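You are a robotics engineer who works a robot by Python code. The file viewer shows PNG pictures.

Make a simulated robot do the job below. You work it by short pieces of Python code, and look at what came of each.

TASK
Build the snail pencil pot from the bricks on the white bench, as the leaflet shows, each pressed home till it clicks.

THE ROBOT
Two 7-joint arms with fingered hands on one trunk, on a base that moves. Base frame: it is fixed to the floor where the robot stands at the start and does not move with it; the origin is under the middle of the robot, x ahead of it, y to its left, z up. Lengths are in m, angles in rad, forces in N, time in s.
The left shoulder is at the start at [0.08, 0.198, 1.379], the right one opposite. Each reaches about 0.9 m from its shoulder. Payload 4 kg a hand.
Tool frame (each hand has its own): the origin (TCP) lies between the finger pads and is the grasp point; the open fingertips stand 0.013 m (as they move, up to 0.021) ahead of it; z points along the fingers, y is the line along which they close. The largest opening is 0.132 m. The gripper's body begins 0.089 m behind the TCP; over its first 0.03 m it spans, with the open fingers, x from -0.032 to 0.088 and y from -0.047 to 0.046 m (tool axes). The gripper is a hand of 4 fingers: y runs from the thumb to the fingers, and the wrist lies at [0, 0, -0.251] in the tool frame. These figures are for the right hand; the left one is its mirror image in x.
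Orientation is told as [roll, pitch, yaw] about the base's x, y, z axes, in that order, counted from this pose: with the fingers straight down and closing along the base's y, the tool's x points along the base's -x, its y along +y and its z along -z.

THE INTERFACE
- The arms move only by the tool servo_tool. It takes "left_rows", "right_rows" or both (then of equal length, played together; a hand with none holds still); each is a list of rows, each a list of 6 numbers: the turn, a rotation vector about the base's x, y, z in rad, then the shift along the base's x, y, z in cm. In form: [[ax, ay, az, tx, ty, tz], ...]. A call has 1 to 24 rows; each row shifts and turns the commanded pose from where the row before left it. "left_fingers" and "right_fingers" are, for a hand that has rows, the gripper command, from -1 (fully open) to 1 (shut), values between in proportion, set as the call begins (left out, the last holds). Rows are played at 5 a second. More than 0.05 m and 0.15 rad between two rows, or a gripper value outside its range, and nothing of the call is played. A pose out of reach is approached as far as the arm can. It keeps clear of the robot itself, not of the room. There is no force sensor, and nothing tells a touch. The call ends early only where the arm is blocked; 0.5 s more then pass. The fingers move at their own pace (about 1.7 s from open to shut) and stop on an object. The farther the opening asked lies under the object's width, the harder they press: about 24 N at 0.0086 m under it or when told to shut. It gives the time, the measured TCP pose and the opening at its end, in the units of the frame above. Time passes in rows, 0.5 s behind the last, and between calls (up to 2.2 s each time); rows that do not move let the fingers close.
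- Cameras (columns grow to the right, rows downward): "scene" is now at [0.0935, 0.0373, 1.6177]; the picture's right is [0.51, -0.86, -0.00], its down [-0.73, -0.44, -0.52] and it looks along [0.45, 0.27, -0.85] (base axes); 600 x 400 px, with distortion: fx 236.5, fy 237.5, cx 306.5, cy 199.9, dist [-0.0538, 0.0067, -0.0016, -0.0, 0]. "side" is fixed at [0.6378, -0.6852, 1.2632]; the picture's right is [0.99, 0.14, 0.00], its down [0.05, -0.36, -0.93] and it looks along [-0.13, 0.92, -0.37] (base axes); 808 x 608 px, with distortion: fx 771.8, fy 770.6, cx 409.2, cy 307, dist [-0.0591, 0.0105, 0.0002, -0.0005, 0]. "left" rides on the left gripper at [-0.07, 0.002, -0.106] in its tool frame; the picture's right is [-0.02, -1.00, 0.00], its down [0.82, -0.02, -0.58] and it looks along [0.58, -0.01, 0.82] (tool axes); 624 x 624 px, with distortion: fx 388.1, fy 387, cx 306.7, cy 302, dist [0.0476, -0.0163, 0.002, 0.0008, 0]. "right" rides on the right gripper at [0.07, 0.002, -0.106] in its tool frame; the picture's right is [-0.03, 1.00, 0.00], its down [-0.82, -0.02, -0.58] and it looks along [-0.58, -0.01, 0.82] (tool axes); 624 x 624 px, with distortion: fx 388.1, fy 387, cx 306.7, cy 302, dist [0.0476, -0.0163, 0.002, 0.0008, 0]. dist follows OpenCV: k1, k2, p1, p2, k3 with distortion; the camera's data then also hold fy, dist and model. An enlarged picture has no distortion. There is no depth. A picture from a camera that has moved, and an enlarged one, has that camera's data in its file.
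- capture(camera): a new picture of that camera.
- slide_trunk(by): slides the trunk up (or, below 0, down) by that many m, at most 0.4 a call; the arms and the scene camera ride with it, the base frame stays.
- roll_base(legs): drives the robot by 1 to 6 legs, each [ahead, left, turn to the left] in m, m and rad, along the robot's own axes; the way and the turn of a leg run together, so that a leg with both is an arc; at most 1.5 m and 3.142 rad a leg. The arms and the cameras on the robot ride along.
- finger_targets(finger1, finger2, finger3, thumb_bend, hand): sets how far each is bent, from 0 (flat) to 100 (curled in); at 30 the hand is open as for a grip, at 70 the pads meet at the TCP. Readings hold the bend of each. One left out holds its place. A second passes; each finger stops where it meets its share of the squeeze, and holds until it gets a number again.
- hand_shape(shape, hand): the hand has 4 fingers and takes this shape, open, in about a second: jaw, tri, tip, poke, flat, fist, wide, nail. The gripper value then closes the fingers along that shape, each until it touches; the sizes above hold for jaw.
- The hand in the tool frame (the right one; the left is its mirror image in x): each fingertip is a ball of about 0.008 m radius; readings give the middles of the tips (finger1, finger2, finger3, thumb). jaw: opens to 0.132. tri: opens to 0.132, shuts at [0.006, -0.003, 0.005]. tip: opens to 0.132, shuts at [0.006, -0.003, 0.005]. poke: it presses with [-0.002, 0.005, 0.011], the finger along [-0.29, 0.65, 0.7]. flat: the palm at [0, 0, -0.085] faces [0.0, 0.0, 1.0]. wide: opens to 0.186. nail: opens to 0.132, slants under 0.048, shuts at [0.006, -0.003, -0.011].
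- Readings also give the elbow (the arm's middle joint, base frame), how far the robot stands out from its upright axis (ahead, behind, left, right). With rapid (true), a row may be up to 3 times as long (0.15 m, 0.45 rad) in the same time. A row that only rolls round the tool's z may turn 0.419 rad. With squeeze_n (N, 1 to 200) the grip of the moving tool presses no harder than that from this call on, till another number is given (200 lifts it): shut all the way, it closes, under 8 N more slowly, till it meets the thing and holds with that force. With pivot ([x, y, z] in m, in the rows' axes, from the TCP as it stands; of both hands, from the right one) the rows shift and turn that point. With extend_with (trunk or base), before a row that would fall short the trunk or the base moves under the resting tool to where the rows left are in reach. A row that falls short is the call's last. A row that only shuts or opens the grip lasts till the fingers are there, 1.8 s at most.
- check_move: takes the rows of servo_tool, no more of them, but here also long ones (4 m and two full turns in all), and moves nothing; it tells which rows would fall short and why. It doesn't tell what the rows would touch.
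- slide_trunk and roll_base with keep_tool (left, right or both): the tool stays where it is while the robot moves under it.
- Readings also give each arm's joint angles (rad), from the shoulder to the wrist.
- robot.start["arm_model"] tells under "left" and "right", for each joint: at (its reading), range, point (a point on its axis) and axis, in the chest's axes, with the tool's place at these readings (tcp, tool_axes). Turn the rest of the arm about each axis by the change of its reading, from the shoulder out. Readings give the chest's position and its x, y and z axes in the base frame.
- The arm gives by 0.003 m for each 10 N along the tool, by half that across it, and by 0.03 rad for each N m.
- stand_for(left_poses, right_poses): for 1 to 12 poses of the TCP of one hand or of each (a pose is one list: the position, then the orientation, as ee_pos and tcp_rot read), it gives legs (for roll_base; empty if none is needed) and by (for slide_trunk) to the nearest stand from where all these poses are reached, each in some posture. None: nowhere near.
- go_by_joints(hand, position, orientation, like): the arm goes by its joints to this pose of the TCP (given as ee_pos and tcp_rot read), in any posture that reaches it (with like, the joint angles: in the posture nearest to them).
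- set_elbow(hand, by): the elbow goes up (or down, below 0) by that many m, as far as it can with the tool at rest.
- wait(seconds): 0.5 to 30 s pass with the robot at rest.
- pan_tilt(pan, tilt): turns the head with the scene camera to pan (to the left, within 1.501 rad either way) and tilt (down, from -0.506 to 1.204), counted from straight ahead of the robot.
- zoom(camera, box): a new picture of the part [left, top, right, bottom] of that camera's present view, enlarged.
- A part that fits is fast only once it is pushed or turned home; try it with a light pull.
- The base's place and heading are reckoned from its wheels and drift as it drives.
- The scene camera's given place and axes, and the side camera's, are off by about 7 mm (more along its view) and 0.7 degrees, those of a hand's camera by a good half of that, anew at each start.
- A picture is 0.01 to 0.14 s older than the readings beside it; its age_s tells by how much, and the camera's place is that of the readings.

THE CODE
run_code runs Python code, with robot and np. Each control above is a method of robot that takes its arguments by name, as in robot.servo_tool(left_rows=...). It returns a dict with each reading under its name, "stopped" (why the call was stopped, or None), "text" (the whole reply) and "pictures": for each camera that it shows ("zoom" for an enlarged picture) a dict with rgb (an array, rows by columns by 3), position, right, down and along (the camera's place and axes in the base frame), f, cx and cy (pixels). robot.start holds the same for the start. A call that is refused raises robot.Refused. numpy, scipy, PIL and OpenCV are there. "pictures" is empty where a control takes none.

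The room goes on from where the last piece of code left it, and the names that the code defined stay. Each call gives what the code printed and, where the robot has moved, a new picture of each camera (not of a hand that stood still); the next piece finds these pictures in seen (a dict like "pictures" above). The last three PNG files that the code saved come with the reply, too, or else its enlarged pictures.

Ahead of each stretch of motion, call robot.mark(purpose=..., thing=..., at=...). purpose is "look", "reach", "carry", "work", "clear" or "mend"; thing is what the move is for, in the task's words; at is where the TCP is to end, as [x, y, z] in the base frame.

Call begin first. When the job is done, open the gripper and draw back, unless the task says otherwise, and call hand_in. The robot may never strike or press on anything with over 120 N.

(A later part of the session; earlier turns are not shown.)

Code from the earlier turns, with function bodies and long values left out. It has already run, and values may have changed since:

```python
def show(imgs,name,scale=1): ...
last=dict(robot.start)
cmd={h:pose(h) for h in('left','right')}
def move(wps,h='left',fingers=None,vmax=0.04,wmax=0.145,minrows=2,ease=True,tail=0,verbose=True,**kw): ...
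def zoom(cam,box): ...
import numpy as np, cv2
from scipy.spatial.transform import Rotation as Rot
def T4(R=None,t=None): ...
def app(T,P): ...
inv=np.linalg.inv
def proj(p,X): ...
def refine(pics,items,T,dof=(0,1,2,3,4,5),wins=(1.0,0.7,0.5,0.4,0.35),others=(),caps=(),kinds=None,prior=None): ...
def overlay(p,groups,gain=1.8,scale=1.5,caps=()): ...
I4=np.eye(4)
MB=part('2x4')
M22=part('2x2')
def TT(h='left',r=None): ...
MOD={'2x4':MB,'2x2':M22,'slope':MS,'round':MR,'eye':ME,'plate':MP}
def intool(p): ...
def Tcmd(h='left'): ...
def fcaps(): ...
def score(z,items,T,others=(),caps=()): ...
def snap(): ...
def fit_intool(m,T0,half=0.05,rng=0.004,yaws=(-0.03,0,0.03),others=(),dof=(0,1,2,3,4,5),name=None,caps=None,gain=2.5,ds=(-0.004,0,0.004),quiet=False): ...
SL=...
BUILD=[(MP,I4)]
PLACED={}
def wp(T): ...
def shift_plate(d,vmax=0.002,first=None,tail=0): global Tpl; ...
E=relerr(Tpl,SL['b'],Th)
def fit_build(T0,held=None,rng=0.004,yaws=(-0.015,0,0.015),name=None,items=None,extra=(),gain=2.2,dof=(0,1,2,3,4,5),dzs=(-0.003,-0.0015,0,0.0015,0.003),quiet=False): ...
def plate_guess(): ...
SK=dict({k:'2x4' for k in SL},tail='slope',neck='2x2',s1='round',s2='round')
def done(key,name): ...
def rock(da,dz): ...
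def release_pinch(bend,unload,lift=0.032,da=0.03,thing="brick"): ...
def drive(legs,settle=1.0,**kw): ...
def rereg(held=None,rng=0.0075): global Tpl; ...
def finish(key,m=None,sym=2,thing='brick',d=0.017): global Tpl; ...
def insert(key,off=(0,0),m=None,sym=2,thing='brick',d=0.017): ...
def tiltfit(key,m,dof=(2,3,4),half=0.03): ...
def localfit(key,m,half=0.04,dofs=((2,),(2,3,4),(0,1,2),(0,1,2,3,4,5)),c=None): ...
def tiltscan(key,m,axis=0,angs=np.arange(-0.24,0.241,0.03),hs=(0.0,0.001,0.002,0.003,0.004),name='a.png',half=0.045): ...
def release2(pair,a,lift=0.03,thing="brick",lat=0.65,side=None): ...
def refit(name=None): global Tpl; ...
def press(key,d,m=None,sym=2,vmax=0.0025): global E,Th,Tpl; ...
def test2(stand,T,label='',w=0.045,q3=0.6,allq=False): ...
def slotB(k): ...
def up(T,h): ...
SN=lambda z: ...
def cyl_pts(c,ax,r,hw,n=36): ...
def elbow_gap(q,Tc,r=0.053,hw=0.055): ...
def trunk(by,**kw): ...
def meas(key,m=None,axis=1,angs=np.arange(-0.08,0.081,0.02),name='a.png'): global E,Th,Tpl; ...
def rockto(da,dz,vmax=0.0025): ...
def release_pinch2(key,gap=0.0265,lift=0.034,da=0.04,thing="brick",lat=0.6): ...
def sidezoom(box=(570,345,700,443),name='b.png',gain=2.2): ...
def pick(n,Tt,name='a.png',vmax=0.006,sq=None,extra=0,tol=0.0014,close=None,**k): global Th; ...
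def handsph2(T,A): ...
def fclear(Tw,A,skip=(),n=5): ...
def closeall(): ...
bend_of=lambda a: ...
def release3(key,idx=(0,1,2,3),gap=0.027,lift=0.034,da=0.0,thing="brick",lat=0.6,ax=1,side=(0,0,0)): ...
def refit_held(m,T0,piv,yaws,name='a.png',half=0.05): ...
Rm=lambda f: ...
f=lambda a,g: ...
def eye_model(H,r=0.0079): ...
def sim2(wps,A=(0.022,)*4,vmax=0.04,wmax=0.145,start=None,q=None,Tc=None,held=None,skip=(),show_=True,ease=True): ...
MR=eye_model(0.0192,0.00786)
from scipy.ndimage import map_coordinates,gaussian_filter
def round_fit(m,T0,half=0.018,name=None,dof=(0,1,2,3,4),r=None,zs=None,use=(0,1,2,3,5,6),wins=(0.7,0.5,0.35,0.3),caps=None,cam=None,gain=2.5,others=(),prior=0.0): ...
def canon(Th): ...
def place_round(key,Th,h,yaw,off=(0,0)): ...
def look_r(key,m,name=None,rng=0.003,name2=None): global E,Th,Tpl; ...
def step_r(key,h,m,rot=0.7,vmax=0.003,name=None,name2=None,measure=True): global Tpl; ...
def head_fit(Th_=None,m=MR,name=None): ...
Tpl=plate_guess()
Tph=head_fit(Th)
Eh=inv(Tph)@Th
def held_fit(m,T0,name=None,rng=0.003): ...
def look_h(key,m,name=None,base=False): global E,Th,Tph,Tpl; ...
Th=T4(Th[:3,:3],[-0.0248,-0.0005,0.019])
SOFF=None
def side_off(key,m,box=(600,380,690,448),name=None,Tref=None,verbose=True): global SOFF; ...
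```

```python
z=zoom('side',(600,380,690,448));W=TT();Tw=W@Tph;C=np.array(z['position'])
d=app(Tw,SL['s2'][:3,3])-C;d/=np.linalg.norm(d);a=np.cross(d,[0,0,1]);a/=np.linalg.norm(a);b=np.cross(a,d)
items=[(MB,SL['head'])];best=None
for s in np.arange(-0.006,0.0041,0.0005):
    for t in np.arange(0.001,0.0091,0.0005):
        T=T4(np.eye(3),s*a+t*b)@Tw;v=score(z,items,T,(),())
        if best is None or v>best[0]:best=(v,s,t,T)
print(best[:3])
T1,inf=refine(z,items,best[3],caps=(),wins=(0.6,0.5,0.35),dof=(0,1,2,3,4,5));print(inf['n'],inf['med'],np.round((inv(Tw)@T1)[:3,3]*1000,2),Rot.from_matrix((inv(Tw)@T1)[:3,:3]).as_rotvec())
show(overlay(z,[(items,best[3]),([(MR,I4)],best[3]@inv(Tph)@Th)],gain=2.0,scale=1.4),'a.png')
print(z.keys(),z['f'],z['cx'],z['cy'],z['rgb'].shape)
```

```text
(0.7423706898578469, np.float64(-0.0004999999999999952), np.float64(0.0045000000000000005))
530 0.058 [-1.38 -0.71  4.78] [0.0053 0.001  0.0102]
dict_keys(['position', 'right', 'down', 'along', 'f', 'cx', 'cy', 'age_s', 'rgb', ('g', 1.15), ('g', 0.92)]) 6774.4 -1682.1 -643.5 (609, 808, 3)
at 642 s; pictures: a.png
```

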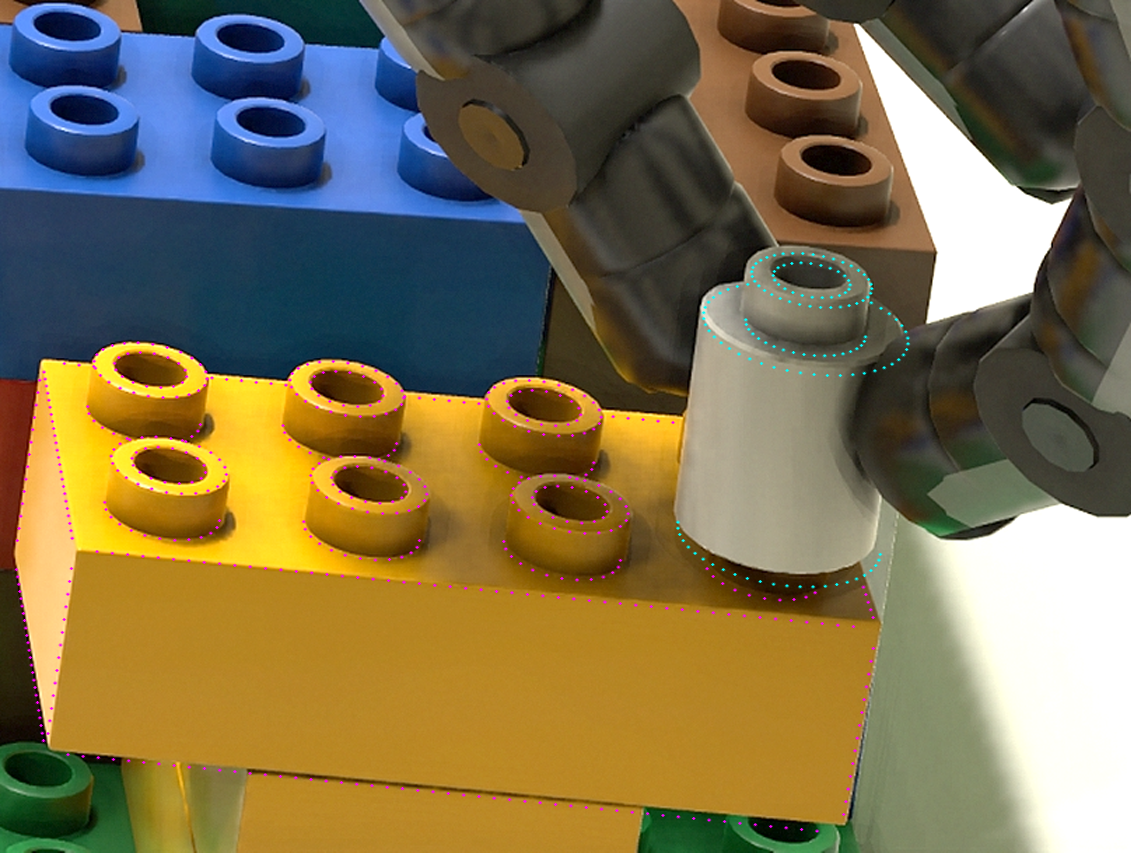

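```python
SOFF=(-0.0005,0.0045)
def side_off(key,m,box=(600,380,690,448),name=None,rng=0.003):
    global SOFF
    z=zoom('side',box);W=TT();Tw=W@Tph;C=np.array(z['position'])
    items=[(MB,SL['head'])]+[(MOD[SK[k]],SL[k]) for k in PLACED if k in('s1','s2','e1','e2')]
    d=app(Tw,SL[key][:3,3])-C;d/=np.linalg.norm(d);a=np.cross(d,[0,0,1]);a/=np.linalg.norm(a);b=np.cross(a,d);best=None
    for s in np.arange(-rng,rng+1e-4,0.0005)+SOFF[0]:
        for t in np.arange(-rng,rng+1e-4,0.0005)+SOFF[1]:
            T=T4(np.eye(3),s*a+t*b)@Tw;v=score(z,items,T,(),())
            if best is None or v>best[0]:best=(v,s,t,T)
    SOFF=best[1:3];Wh=best[3]@inv(Tph);caps=[(app(Wh,c),r) for c,r in fcaps()]
    T1,inf=refine(z,items,best[3],caps=caps+[(app(Wh@Th,[0,0,h]),0.009) for h in np.linspace(0,m['H'],4)],wins=(0.6,0.5,0.35,0.3),dof=(0,1,2,3,4,5))
    Tr=T1@inv(Tph)@Th
    T2=round_fit(m,Tr,cam=z,dof=(1,2) if abs(Tr[:3,1]@a)>abs(Tr[:3,0]@a) else (0,2),caps=caps,wins=(1.0,0.7,0.5,0.35,0.3),name=name)
    A=T1[:3,:3].T;dd=A@(T2[:3,3]-Tr[:3,3])
    ray=Tph[:3,:3].T@(Th[:3,3]-intool(seen['left'])['position']);ray/=np.linalg.norm(ray)
    M=np.array([A@a,A@b]);lam=np.linalg.lstsq((M@ray)[:,None],M@dd,rcond=None)[0][0];res=M@dd-M@ray*lam
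    e=(inv(Tph)@Th)[:3,3]-SL[key][:3,3]
    print('side: shift',np.round(np.array(SOFF)*1000,1),round(best[0],2),inf['n'],inf['med'],'seen off (right,up) mm',np.round(M@dd*1000,2),'depth corr mm %.2f'%(lam*1000),'rest',np.round(res*1000,2),'=> offset',np.round((e+lam*ray)*1000,2))
    return e+lam*ray,lam
e2,lam=side_off('s2',MR,name='a.png')
```

```text
round fit [797.99  16.02 872.34] axis [-0.012  0.008  1.   ] n 186 med 0.058 out-bias um {0: -21, 1: -51, 2: -56, 3: -52, 5: -225, 6: 59}
side: shift [-0.5  4.5] 0.74 487 0.056 seen off (right,up) mm [-0.43  0.18] depth corr mm -0.80 rest [-0.17 -0.14] => offset [ 2.3  -0.08  4.81]
at 642 s; pictures: a.png
```

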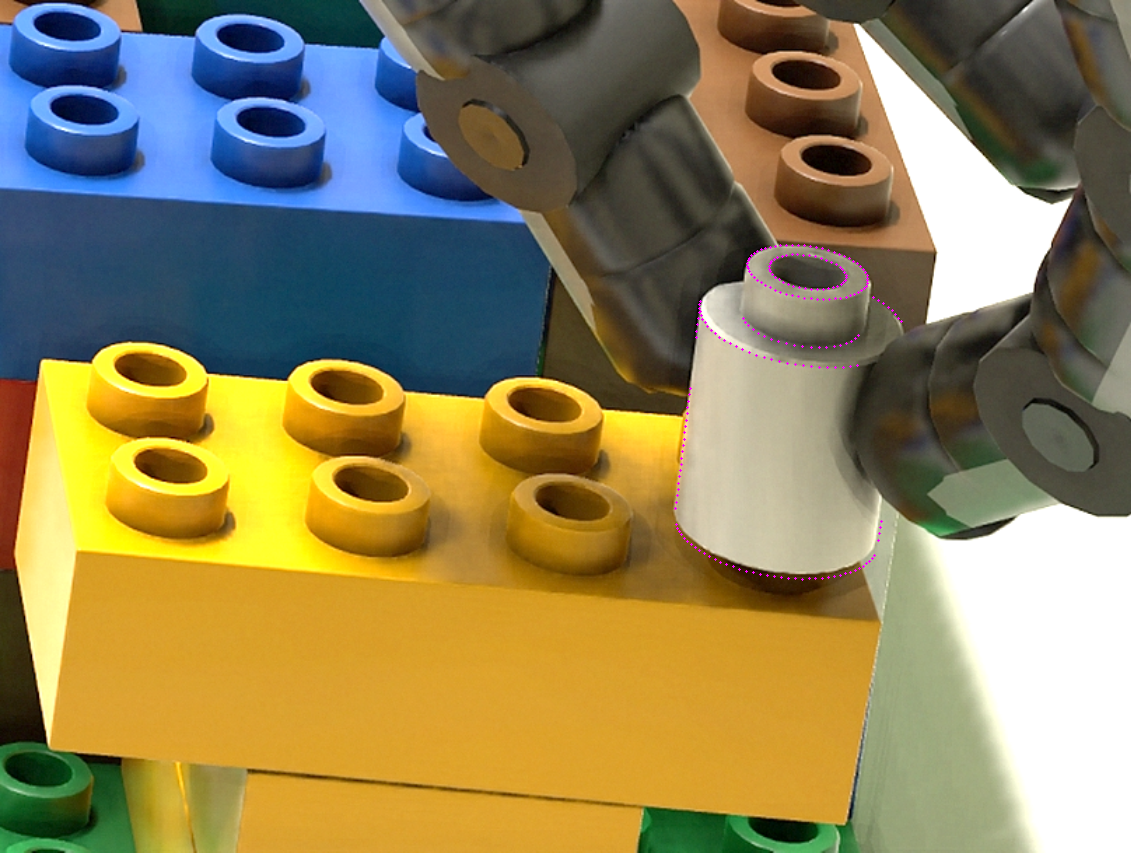

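```python
def ray_corr(Th,lam):
    r=Th[:3,3]-intool(seen['left'])['position'];T=Th.copy();T[:3,3]+=lam*r/np.linalg.norm(r);return T
def align_r(key,h,lam,rot=0.7,vmax=0.0012,first=0.2):
    T_=ray_corr(Th,lam);Eh=inv(Tph)@T_;ax=Tph[:3,:3]@np.cross(Eh[:3,2],[0,0,1])*rot
    Rr=Rot.from_rotvec(ax).as_matrix();goal=app(Tph,SL[key][:3,3]+[0,0,h]);D=T4(Rr,goal-Rr@T_[:3,3])
    T0=Tcmd();T1=T0@D;mid=T1[:3,3].copy();mid[2]=T0[2,3]+first*(T1[2,3]-T0[2,3])
    return move([(mid,T1[:3,:3]),wp(T1)],vmax=vmax,wmax=0.012,ease=False,tail=1)
align_r('s2',0.005,-0.0008)
look_h('s2',MR);e2,lam=side_off('s2',MR,name='a.png')
```

```text
t 643.6 rows 4 pos [0.811  0.0286 0.8933] err mm [ 1.1 -0.9  0.7] rot err [0.0028 0.0022 0.0008] open 0.0066 q [0.482, -0.464, 0.941, 1.216, 0.478, -1.632, -1.079]
round fit [-25.14  -0.6   18.81] axis [ 0.329  0.001 -0.944] n 206 med 0.024 out-bias um {0: 7, 1: -8, 2: -38, 3: 7, 5: -8, 6: 22}
head vs slot mm [-0.26  0.23  0.26] axis [0.0085 0.0254 0.9996] 491 514 0.058
held vs slot on head: mm [-1.32 -0.52  3.61] axis [-0.002 -0.013  1.   ] tips [[2.4, -12.9, 14.9], [2.0, 12.1, 15.1]]
round fit [797.23  19.35 871.79] axis [ 0.01  -0.002  1.   ] n 182 med 0.051 out-bias um {0: -8, 1: -38, 2: -72, 3: -44, 5: -155, 6: 91}
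side: shift [-0.5  4.5] 0.78 506 0.056 seen off (right,up) mm [-0.39  0.21] depth corr mm -0.79 rest [-0.14 -0.11] => offset [-0.94 -0.88  4.21]
at 644 s; pictures: scene, side, a.png
```

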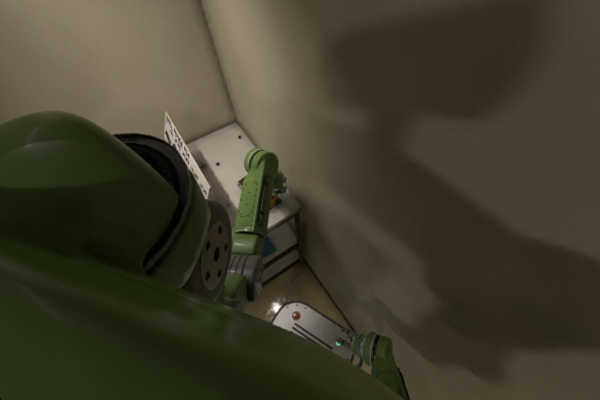

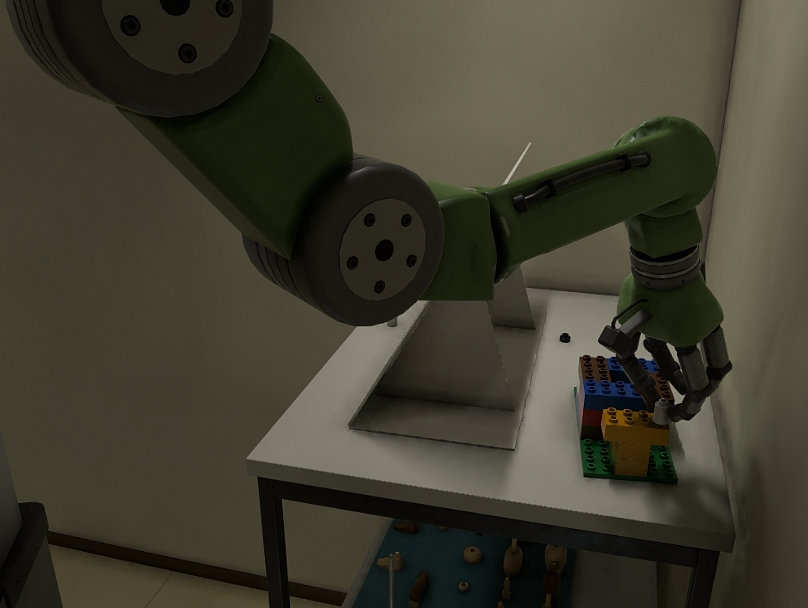

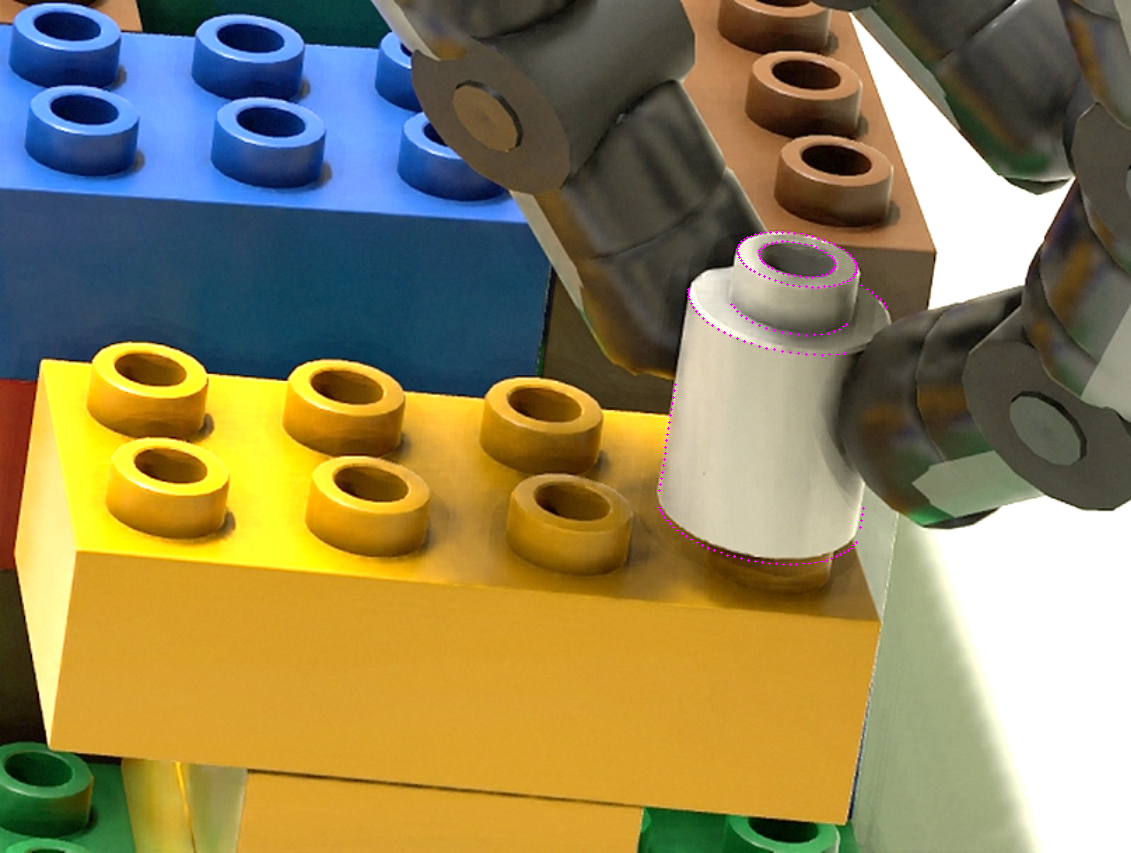

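```python
shift_plate([0.0008,0.00075,0.0001],vmax=0.0008,tail=1)
look_h('s2',MR);e2,lam=side_off('s2',MR,rng=0.002)
```

```text
t 644.7 rows 3 pos [0.811  0.0285 0.8932] err mm [ 0.3 -0.2  0.5] rot err [0.0028 0.0022 0.0008] open 0.0062 q [0.482, -0.464, 0.941, 1.216, 0.478, -1.632, -1.079]
round fit [-25.14  -0.67  19.02] axis [ 0.33   0.012 -0.944] n 206 med 0.025 out-bias um {0: 7, 1: -21, 2: -52, 3: 8, 5: -5, 6: 8}
head vs slot mm [-0.28  0.24  0.24] axis [0.0088 0.0251 0.9996] 490 515 0.059
held vs slot on head: mm [-1.35 -0.48  3.38] axis [ 0.006 -0.005  1.   ] tips [[2.2, -12.8, 15.3], [1.9, 12.2, 15.1]]
round fit [797.26  19.41 871.57] axis [ 0.018 -0.009  1.   ] n 177 med 0.061 out-bias um {0: 2, 1: -28, 2: -76, 3: -52, 5: -219, 6: 99}
side: shift [-0.5  4.5] 0.8 503 0.056 seen off (right,up) mm [-0.4   0.22] depth corr mm -0.83 rest [-0.14 -0.11] => offset [-0.95 -0.85  4.01]
at 645 s; pictures: scene, side, 1753_zoom.png, 1754_zoom.png, 1755_zoom.png
```

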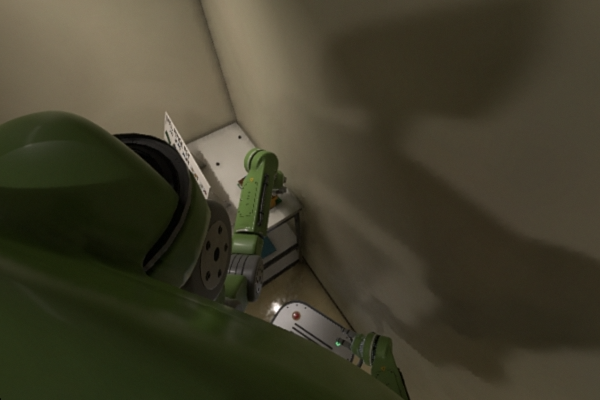

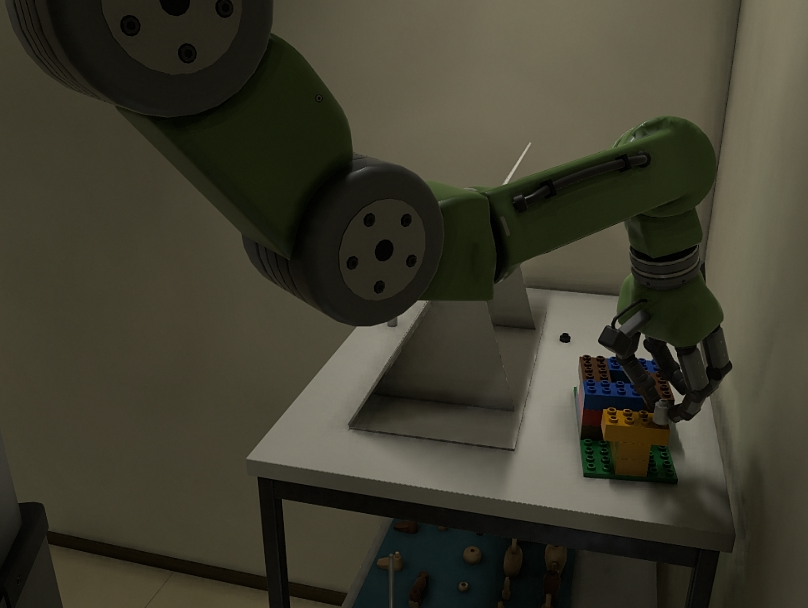

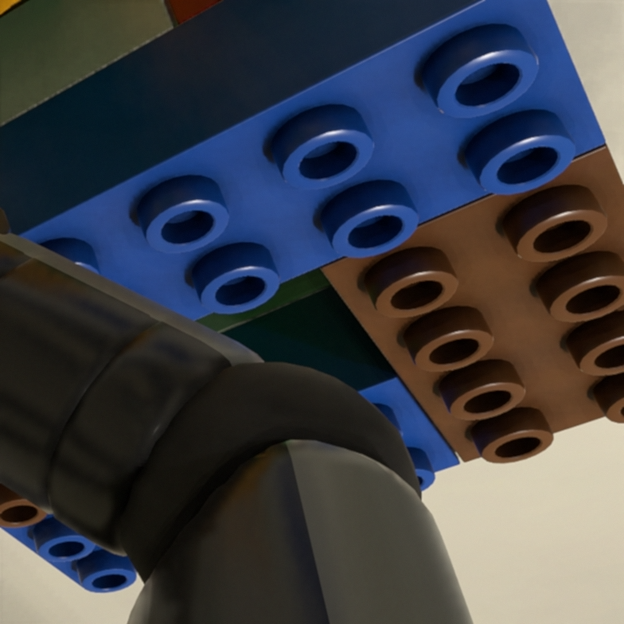

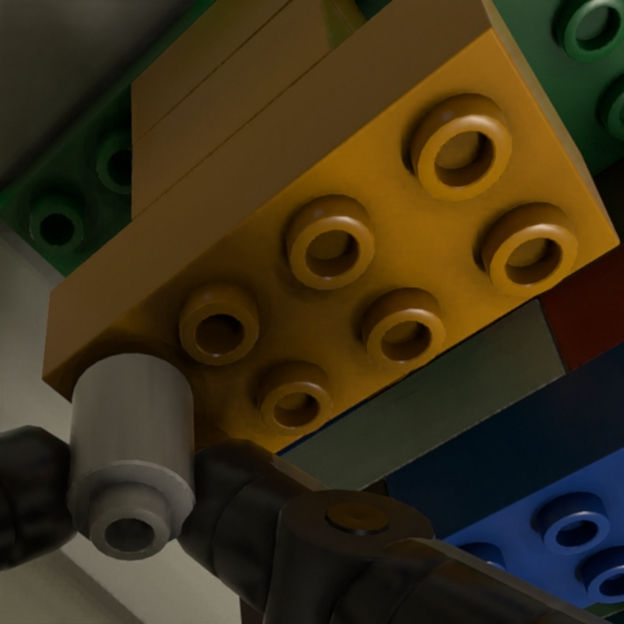

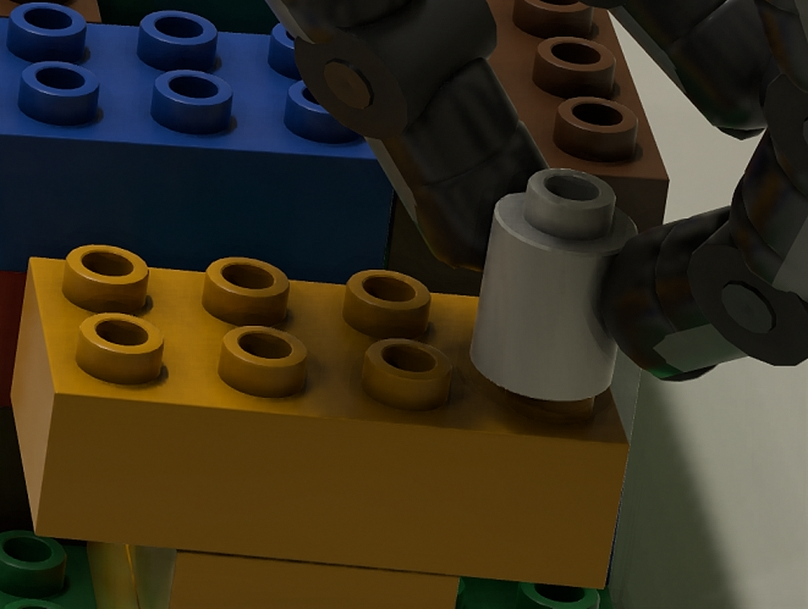

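```python
shift_plate([0.0006,0.00055,0.0002],vmax=0.0005,tail=1)
look_h('s2',MR);e2,lam=side_off('s2',MR,rng=0.002,name='a.png')
```

```text
t 645.8 rows 3 pos [0.8137 0.0276 0.894 ] err mm [ 2.5 -0.5  1.1] rot err [0.0028 0.0022 0.0008] open 0.0063 q [0.476, -0.464, 0.942, 1.215, 0.476, -1.634, -1.072]
round fit [-25.16  -0.79  19.05] axis [ 0.33   0.019 -0.944] n 207 med 0.024 out-bias um {0: 6, 1: -8, 2: -46, 3: 7, 5: -7, 6: 7}
head vs slot mm [-0.26  0.24  0.2 ] axis [0.0083 0.0263 0.9996] 488 517 0.059
held vs slot on head: mm [0.07 1.05 3.96] axis [ 0.011 -0.002  1.   ] tips [[2.2, -12.8, 15.4], [2.0, 12.2, 15.1]]
round fit [798.8   17.97 872.09] axis [ 0.022 -0.014  1.   ] n 188 med 0.051 out-bias um {0: -12, 1: -41, 2: -71, 3: -41, 5: -265, 6: 71}
side: shift [-1.5  4. ] 0.73 505 0.056 seen off (right,up) mm [-0.4  0.2] depth corr mm -0.78 rest [-0.15 -0.12] => offset [0.44 0.7  4.56]
at 646 s; pictures: scene, side, a.png
```

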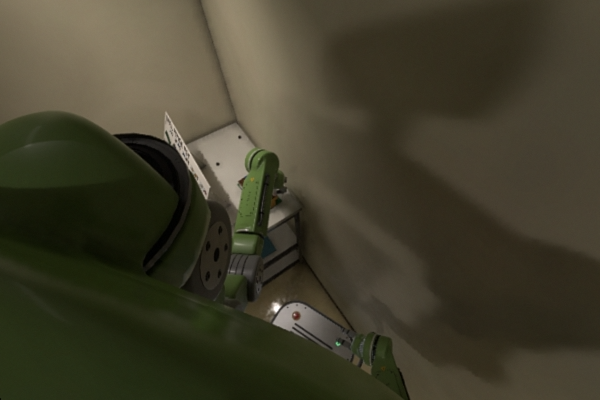

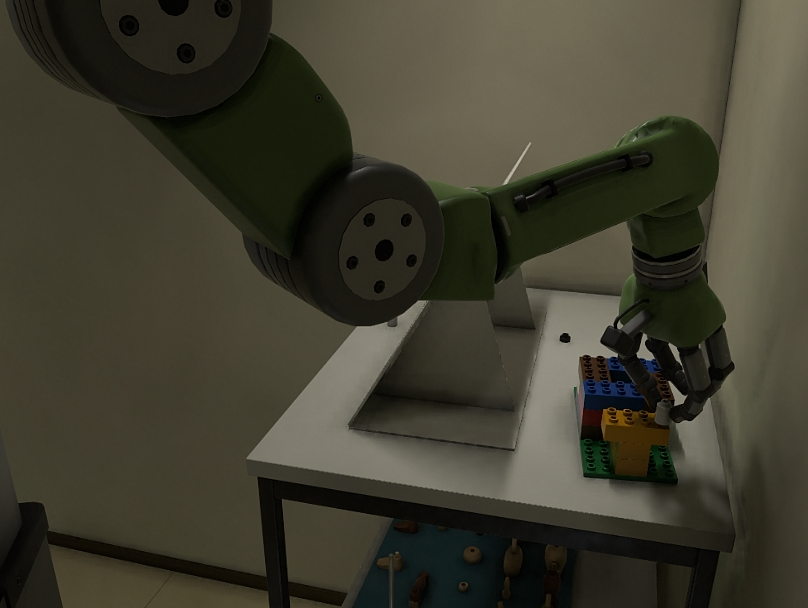

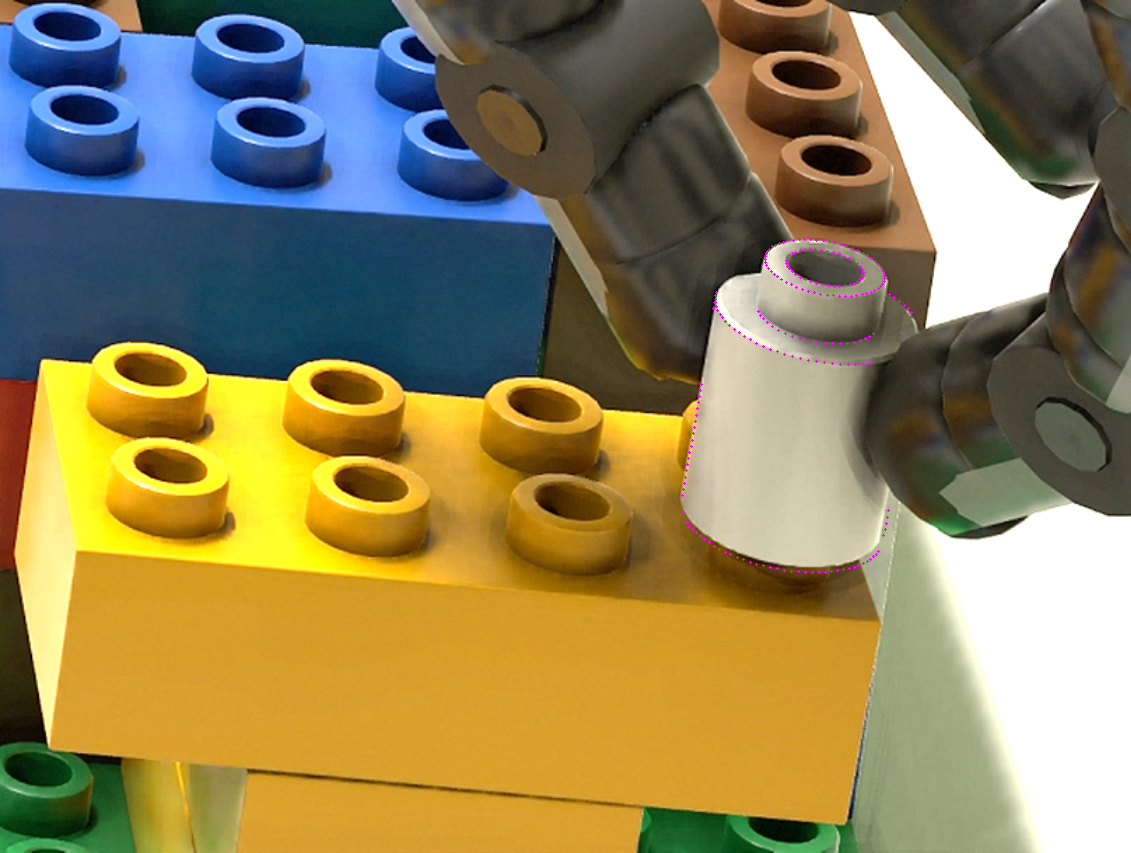

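```python
robot.mark(purpose="work",thing="white round brick",at=[float(x) for x in cmd['left'][0]-[0,0,0.0045]])
shift_plate([-0.00045,-0.0007,-0.0022],first=[-0.00045,-0.0007,0.0],vmax=0.0012,tail=1)
look_h('s2',MR);e2,lam=side_off('s2',MR,rng=0.002,name='a.png')
```

```text
t 647.1 rows 4 pos [0.8122 0.0264 0.8905] err mm [ 1.7 -2.1 -0.2] rot err [0.0028 0.0022 0.0008] open 0.0063 q [0.478, -0.464, 0.937, 1.213, 0.475, -1.627, -1.075]
round fit [-24.58  -0.85  19.09] axis [ 0.296  0.022 -0.955] n 206 med 0.023 out-bias um {0: 8, 1: -8, 2: -37, 3: 7, 5: -3, 6: 5}
head vs slot mm [-0.31  0.23  0.16] axis [0.0075 0.0255 0.9996] 489 513 0.059
held vs slot on head: mm [-0.9   0.9   2.47] axis [ 0.039 -0.025  0.999] tips [[2.2, -12.8, 15.2], [2.0, 12.2, 14.9]]
round fit [798.59  18.78 870.55] axis [-0.001 -0.043  0.999] n 182 med 0.056 out-bias um {0: 15, 1: -31, 2: -86, 3: -43, 5: -190, 6: 80}
side: shift [-1.  6.] 0.54 501 0.06 seen off (right,up) mm [-0.38  0.16] depth corr mm -0.72 rest [-0.16 -0.13] => offset [-0.55  0.58  3.02]
at 647 s; pictures: scene, side, a.png
```

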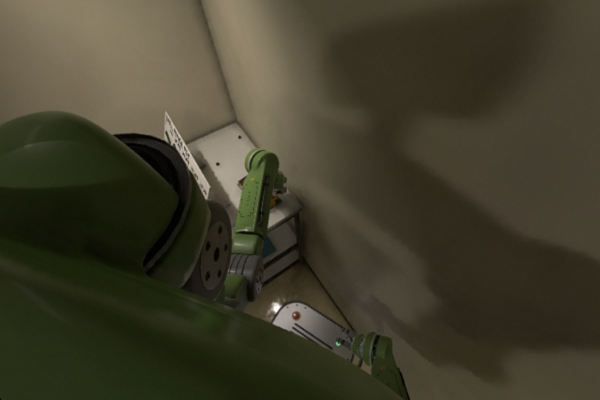

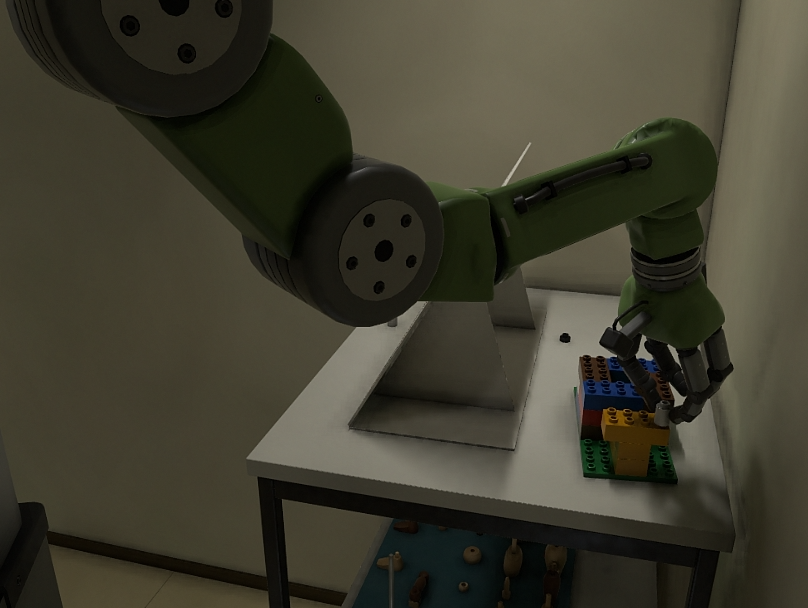

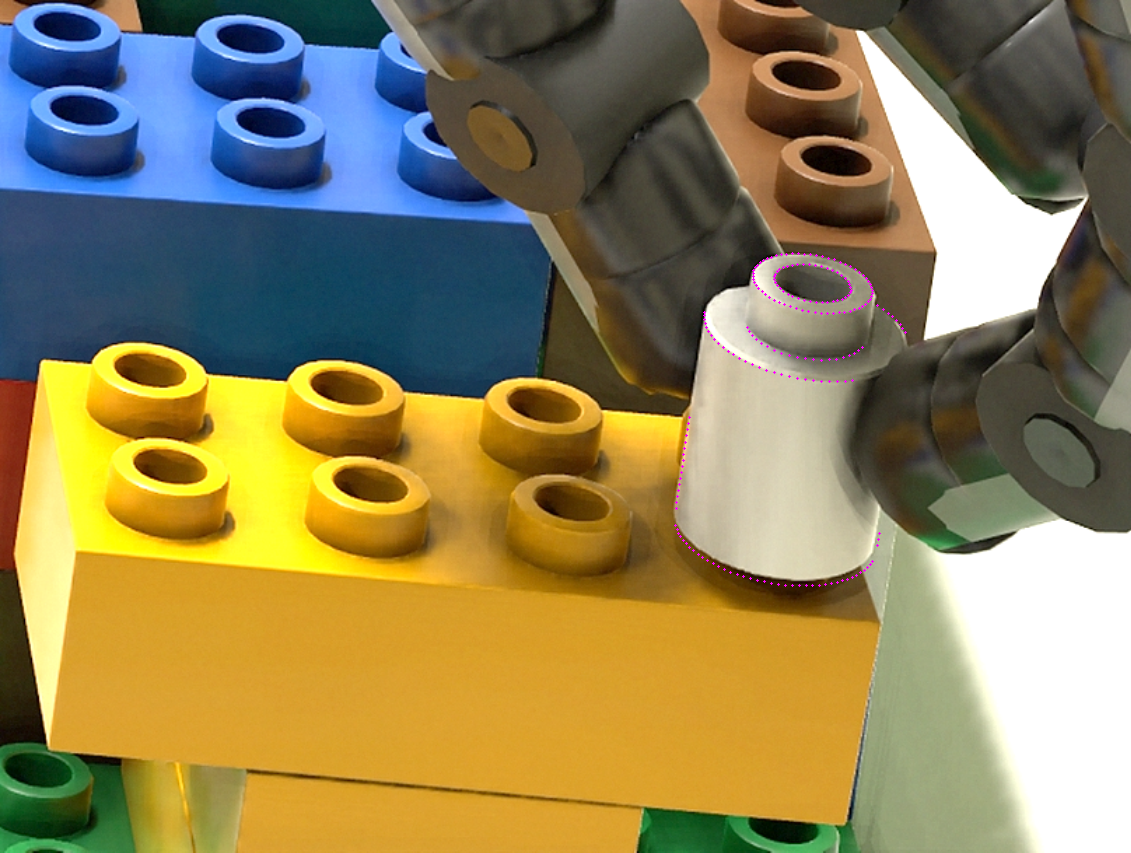

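```python
shift_plate([0,-0.0002,-0.0042],vmax=0.0015,tail=1)
look_h('s2',MR);e2,lam=side_off('s2',MR,rng=0.002,name='a.png')
```

```text
t 648.4 rows 4 pos [0.8131 0.0284 0.888 ] err mm [ 2.8 -0.1  1.5] rot err [0.0014 0.0036 0.0008] open 0.0064 q [0.478, -0.457, 0.929, 1.206, 0.469, -1.614, -1.08]
round fit [-24.96  -0.8   18.01] axis [ 0.307  0.035 -0.951] n 207 med 0.028 out-bias um {0: 7, 1: -10, 2: -67, 3: 8, 5: -6, 6: 37}
head vs slot mm [-0.29  0.23  0.16] axis [0.0087 0.0263 0.9996] 493 512 0.061
held vs slot on head: mm [-0.87  0.91 -0.45] axis [ 0.038 -0.007  0.999] tips [[2.6, -12.6, 14.5], [3.4, 11.6, 15.0]]
round fit [798.22  17.79 867.78] axis [ 0.016 -0.041  0.999] n 228 med 0.057 out-bias um {0: 9, 1: -38, 2: -94, 3: -53, 5: -33, 6: 56}
side: shift [-1.  4.] 0.74 493 0.059 seen off (right,up) mm [-0.41  0.11] depth corr mm -0.67 rest [-0.2  -0.16] => offset [-0.55  0.62  0.06]
at 648 s; pictures: scene, left, side, a.png
```

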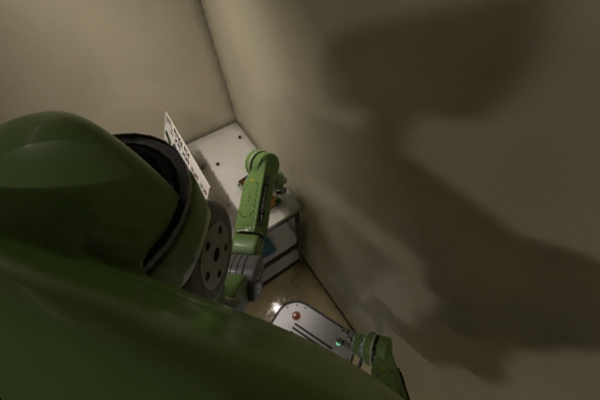

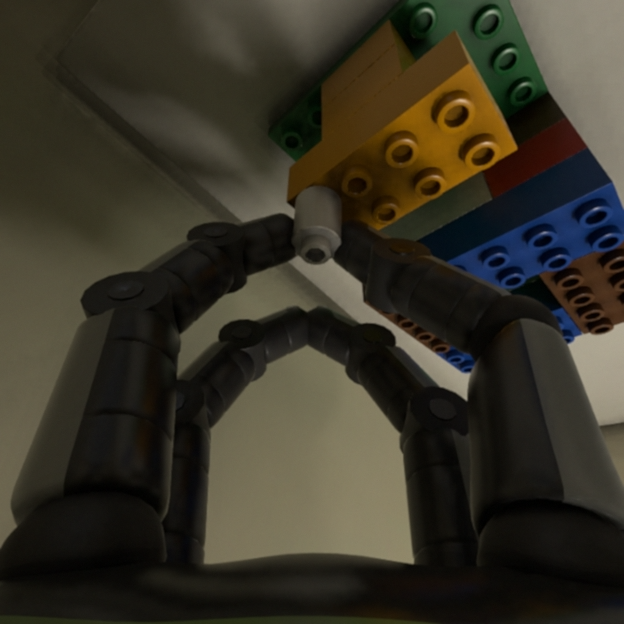

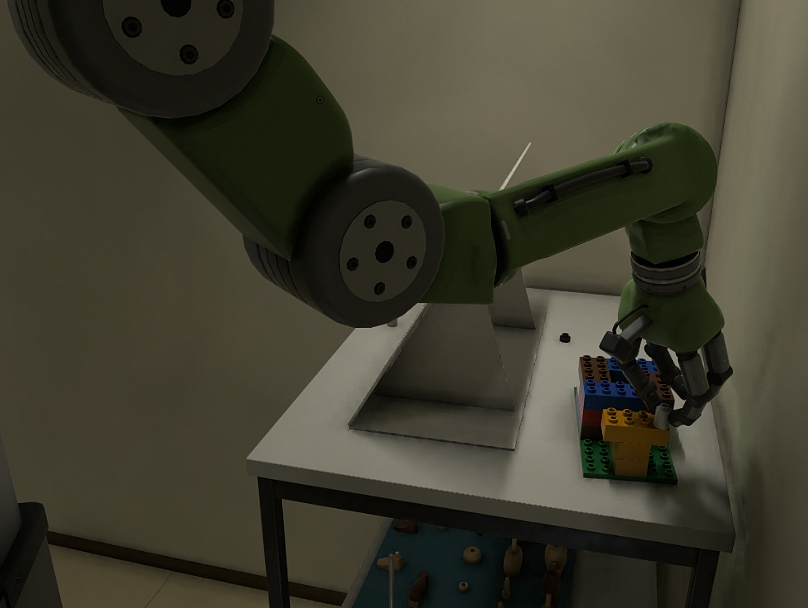

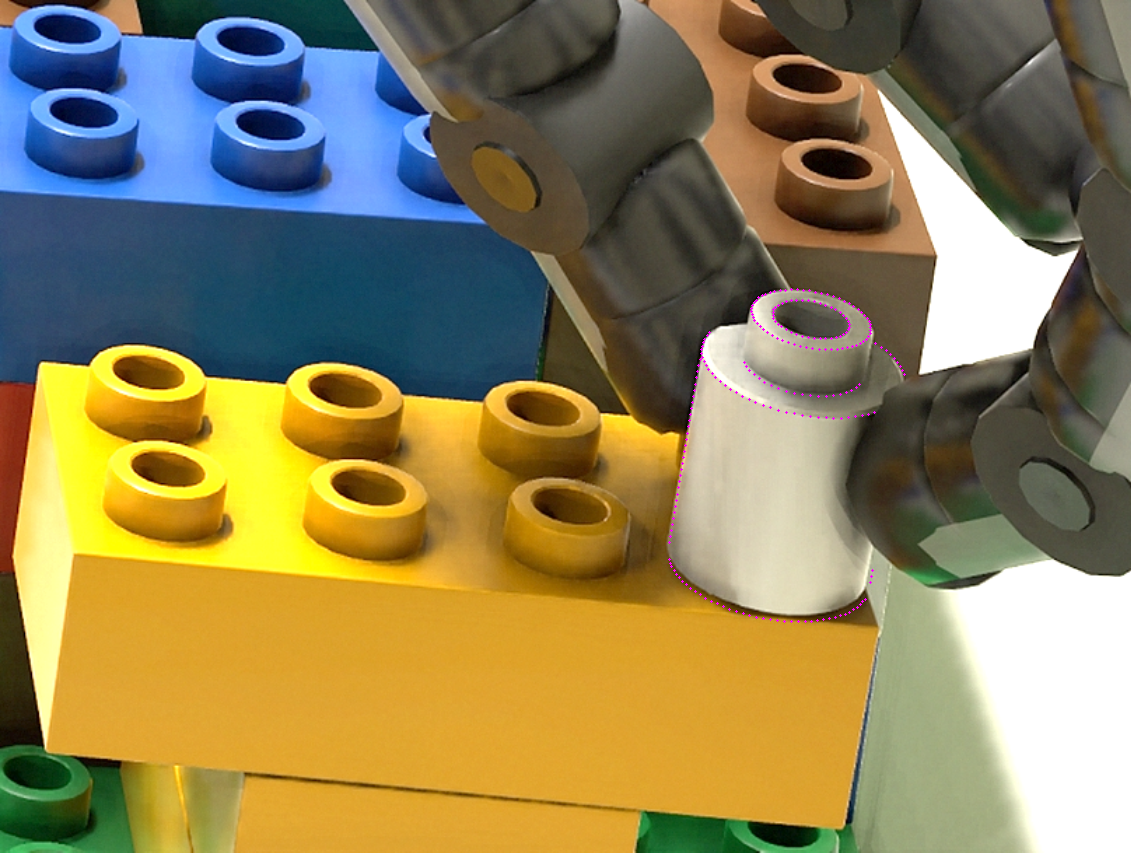

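```python
shift_plate([-0.0007,-0.0001,-0.0026],vmax=0.0027,tail=1)
look_h('s2',MR,name='b.png');e2,lam=side_off('s2',MR,rng=0.002,name='a.png')
```

```text
t 649.1 rows 3 pos [0.8129 0.0275 0.8867] err mm [ 2.7 -1.7  2.8] rot err [ 0.0035 -0.0013  0.0032] open 0.0065 q [0.48, -0.456, 0.925, 1.204, 0.469, -1.609, -1.084]
round fit [-25.09  -0.51  17.46] axis [ 0.327  0.019 -0.945] n 210 med 0.034 out-bias um {0: -7, 1: -10, 2: -47, 3: 5, 5: -8, 6: 45}
head vs slot mm [-0.29  0.24  0.16] axis [0.0083 0.027  0.9996] 489 511 0.06
held vs slot on head: mm [-0.86  0.9  -0.69] axis [ 0.013 -0.006  1.   ] tips [[2.7, -12.6, 13.9], [3.4, 11.7, 14.7]]
round fit [798.21  17.76 867.54] axis [ 0.018 -0.017  1.   ] n 220 med 0.056 out-bias um {0: 10, 1: -47, 2: -96, 3: -52, 5: -35, 6: 60}
side: shift [-1.5  5.5] 0.74 497 0.059 seen off (right,up) mm [-0.4   0.12] depth corr mm -0.69 rest [-0.18 -0.15] => offset [-0.53  0.59 -0.17]
at 649 s; pictures: scene, side, b.png, a.png
```

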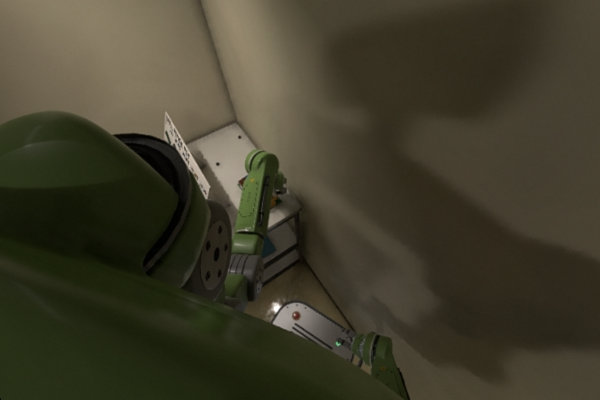

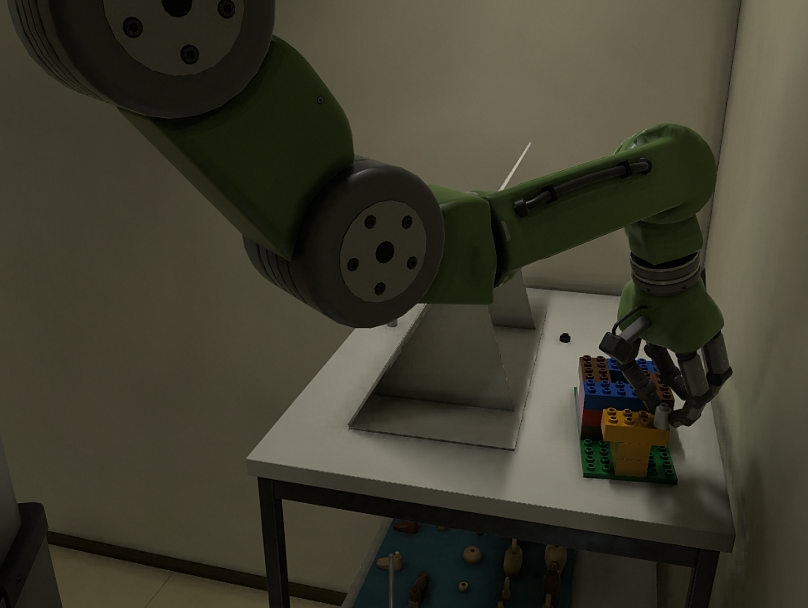

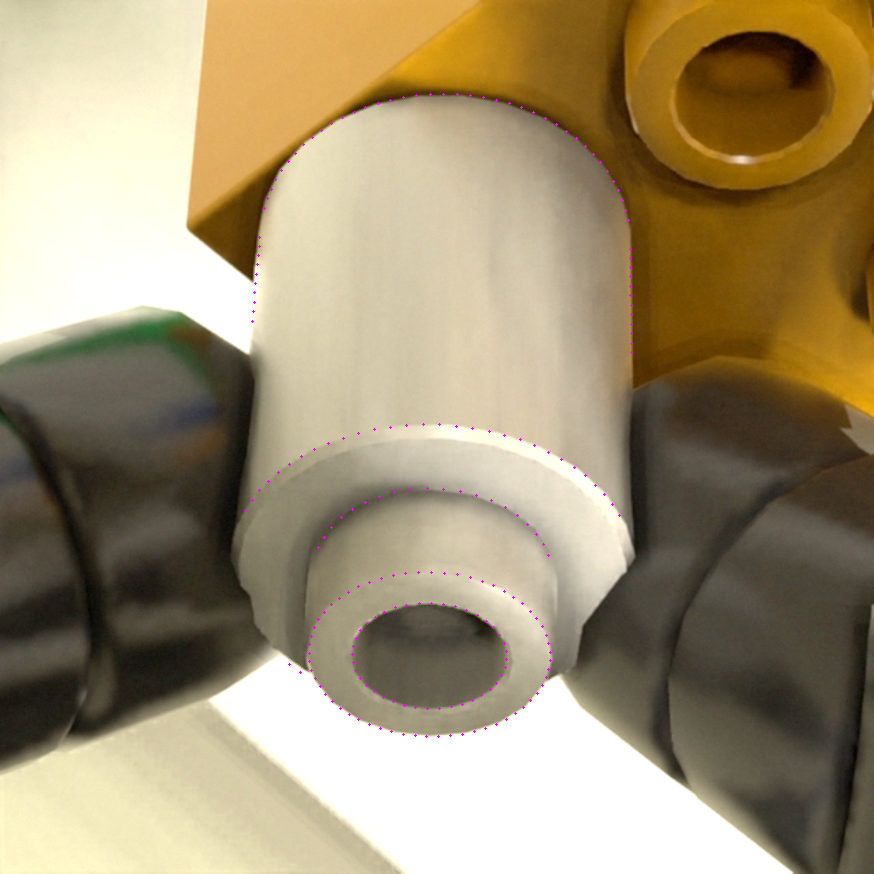

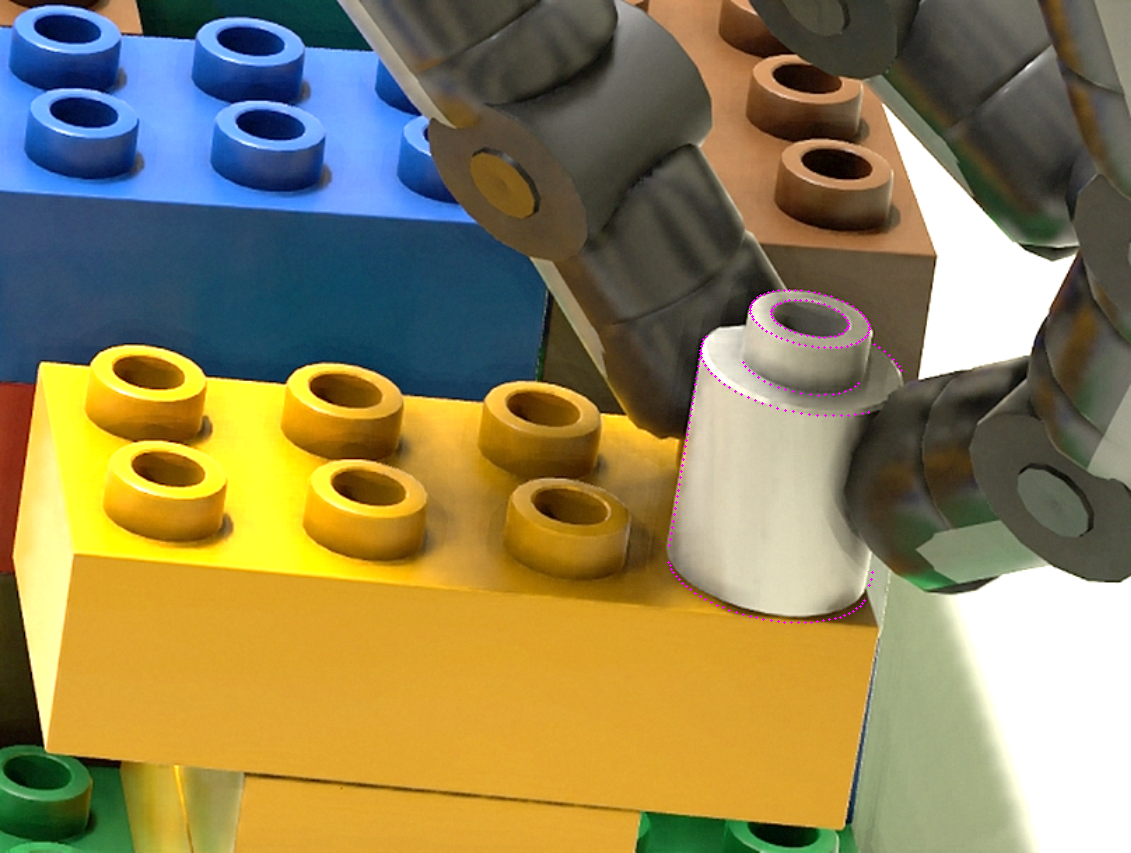

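```python
shift_plate([0,0,0.0059],vmax=0.003,tail=1)
look_h('s2',MR);e2,lam=side_off('s2',MR,rng=0.003,name='a.png')
sidezoom((575,385,690,490),gain=2.0)
```

```text
t 650.2 rows 3 pos [0.8116 0.0284 0.8896] err mm [ 1.4 -0.8 -0.2] rot err [0.0021 0.0015 0.0015] open 0.0062 q [0.482, -0.459, 0.934, 1.21, 0.473, -1.62, -1.084]
round fit [-25.67  -0.76  18.74] axis [ 0.321  0.009 -0.947] n 211 med 0.026 out-bias um {0: 5, 1: -20, 2: -24, 3: 6, 5: -2, 6: 23}
head vs slot mm [-0.29  0.22  0.19] axis [0.0074 0.026  0.9996] 488 505 0.057
held vs slot on head: mm [-0.93  0.93 -0.65] axis [ 0.016 -0.016  1.   ] tips [[3.0, -12.9, 15.1], [2.4, 12.7, 15.5]]
round fit [796.91  18.79 868.76] axis [ 0.008 -0.013  1.   ] n 221 med 0.058 out-bias um {0: -19, 1: -34, 2: -109, 3: -49, 5: -63, 6: 25}
side: shift [-1.  5.] 0.82 487 0.055 seen off (right,up) mm [-0.42  0.17] depth corr mm -0.76 rest [-0.18 -0.14] => offset [-0.56  0.59 -0.08]
at 650 s; pictures: scene, side, a.png, b.png
```

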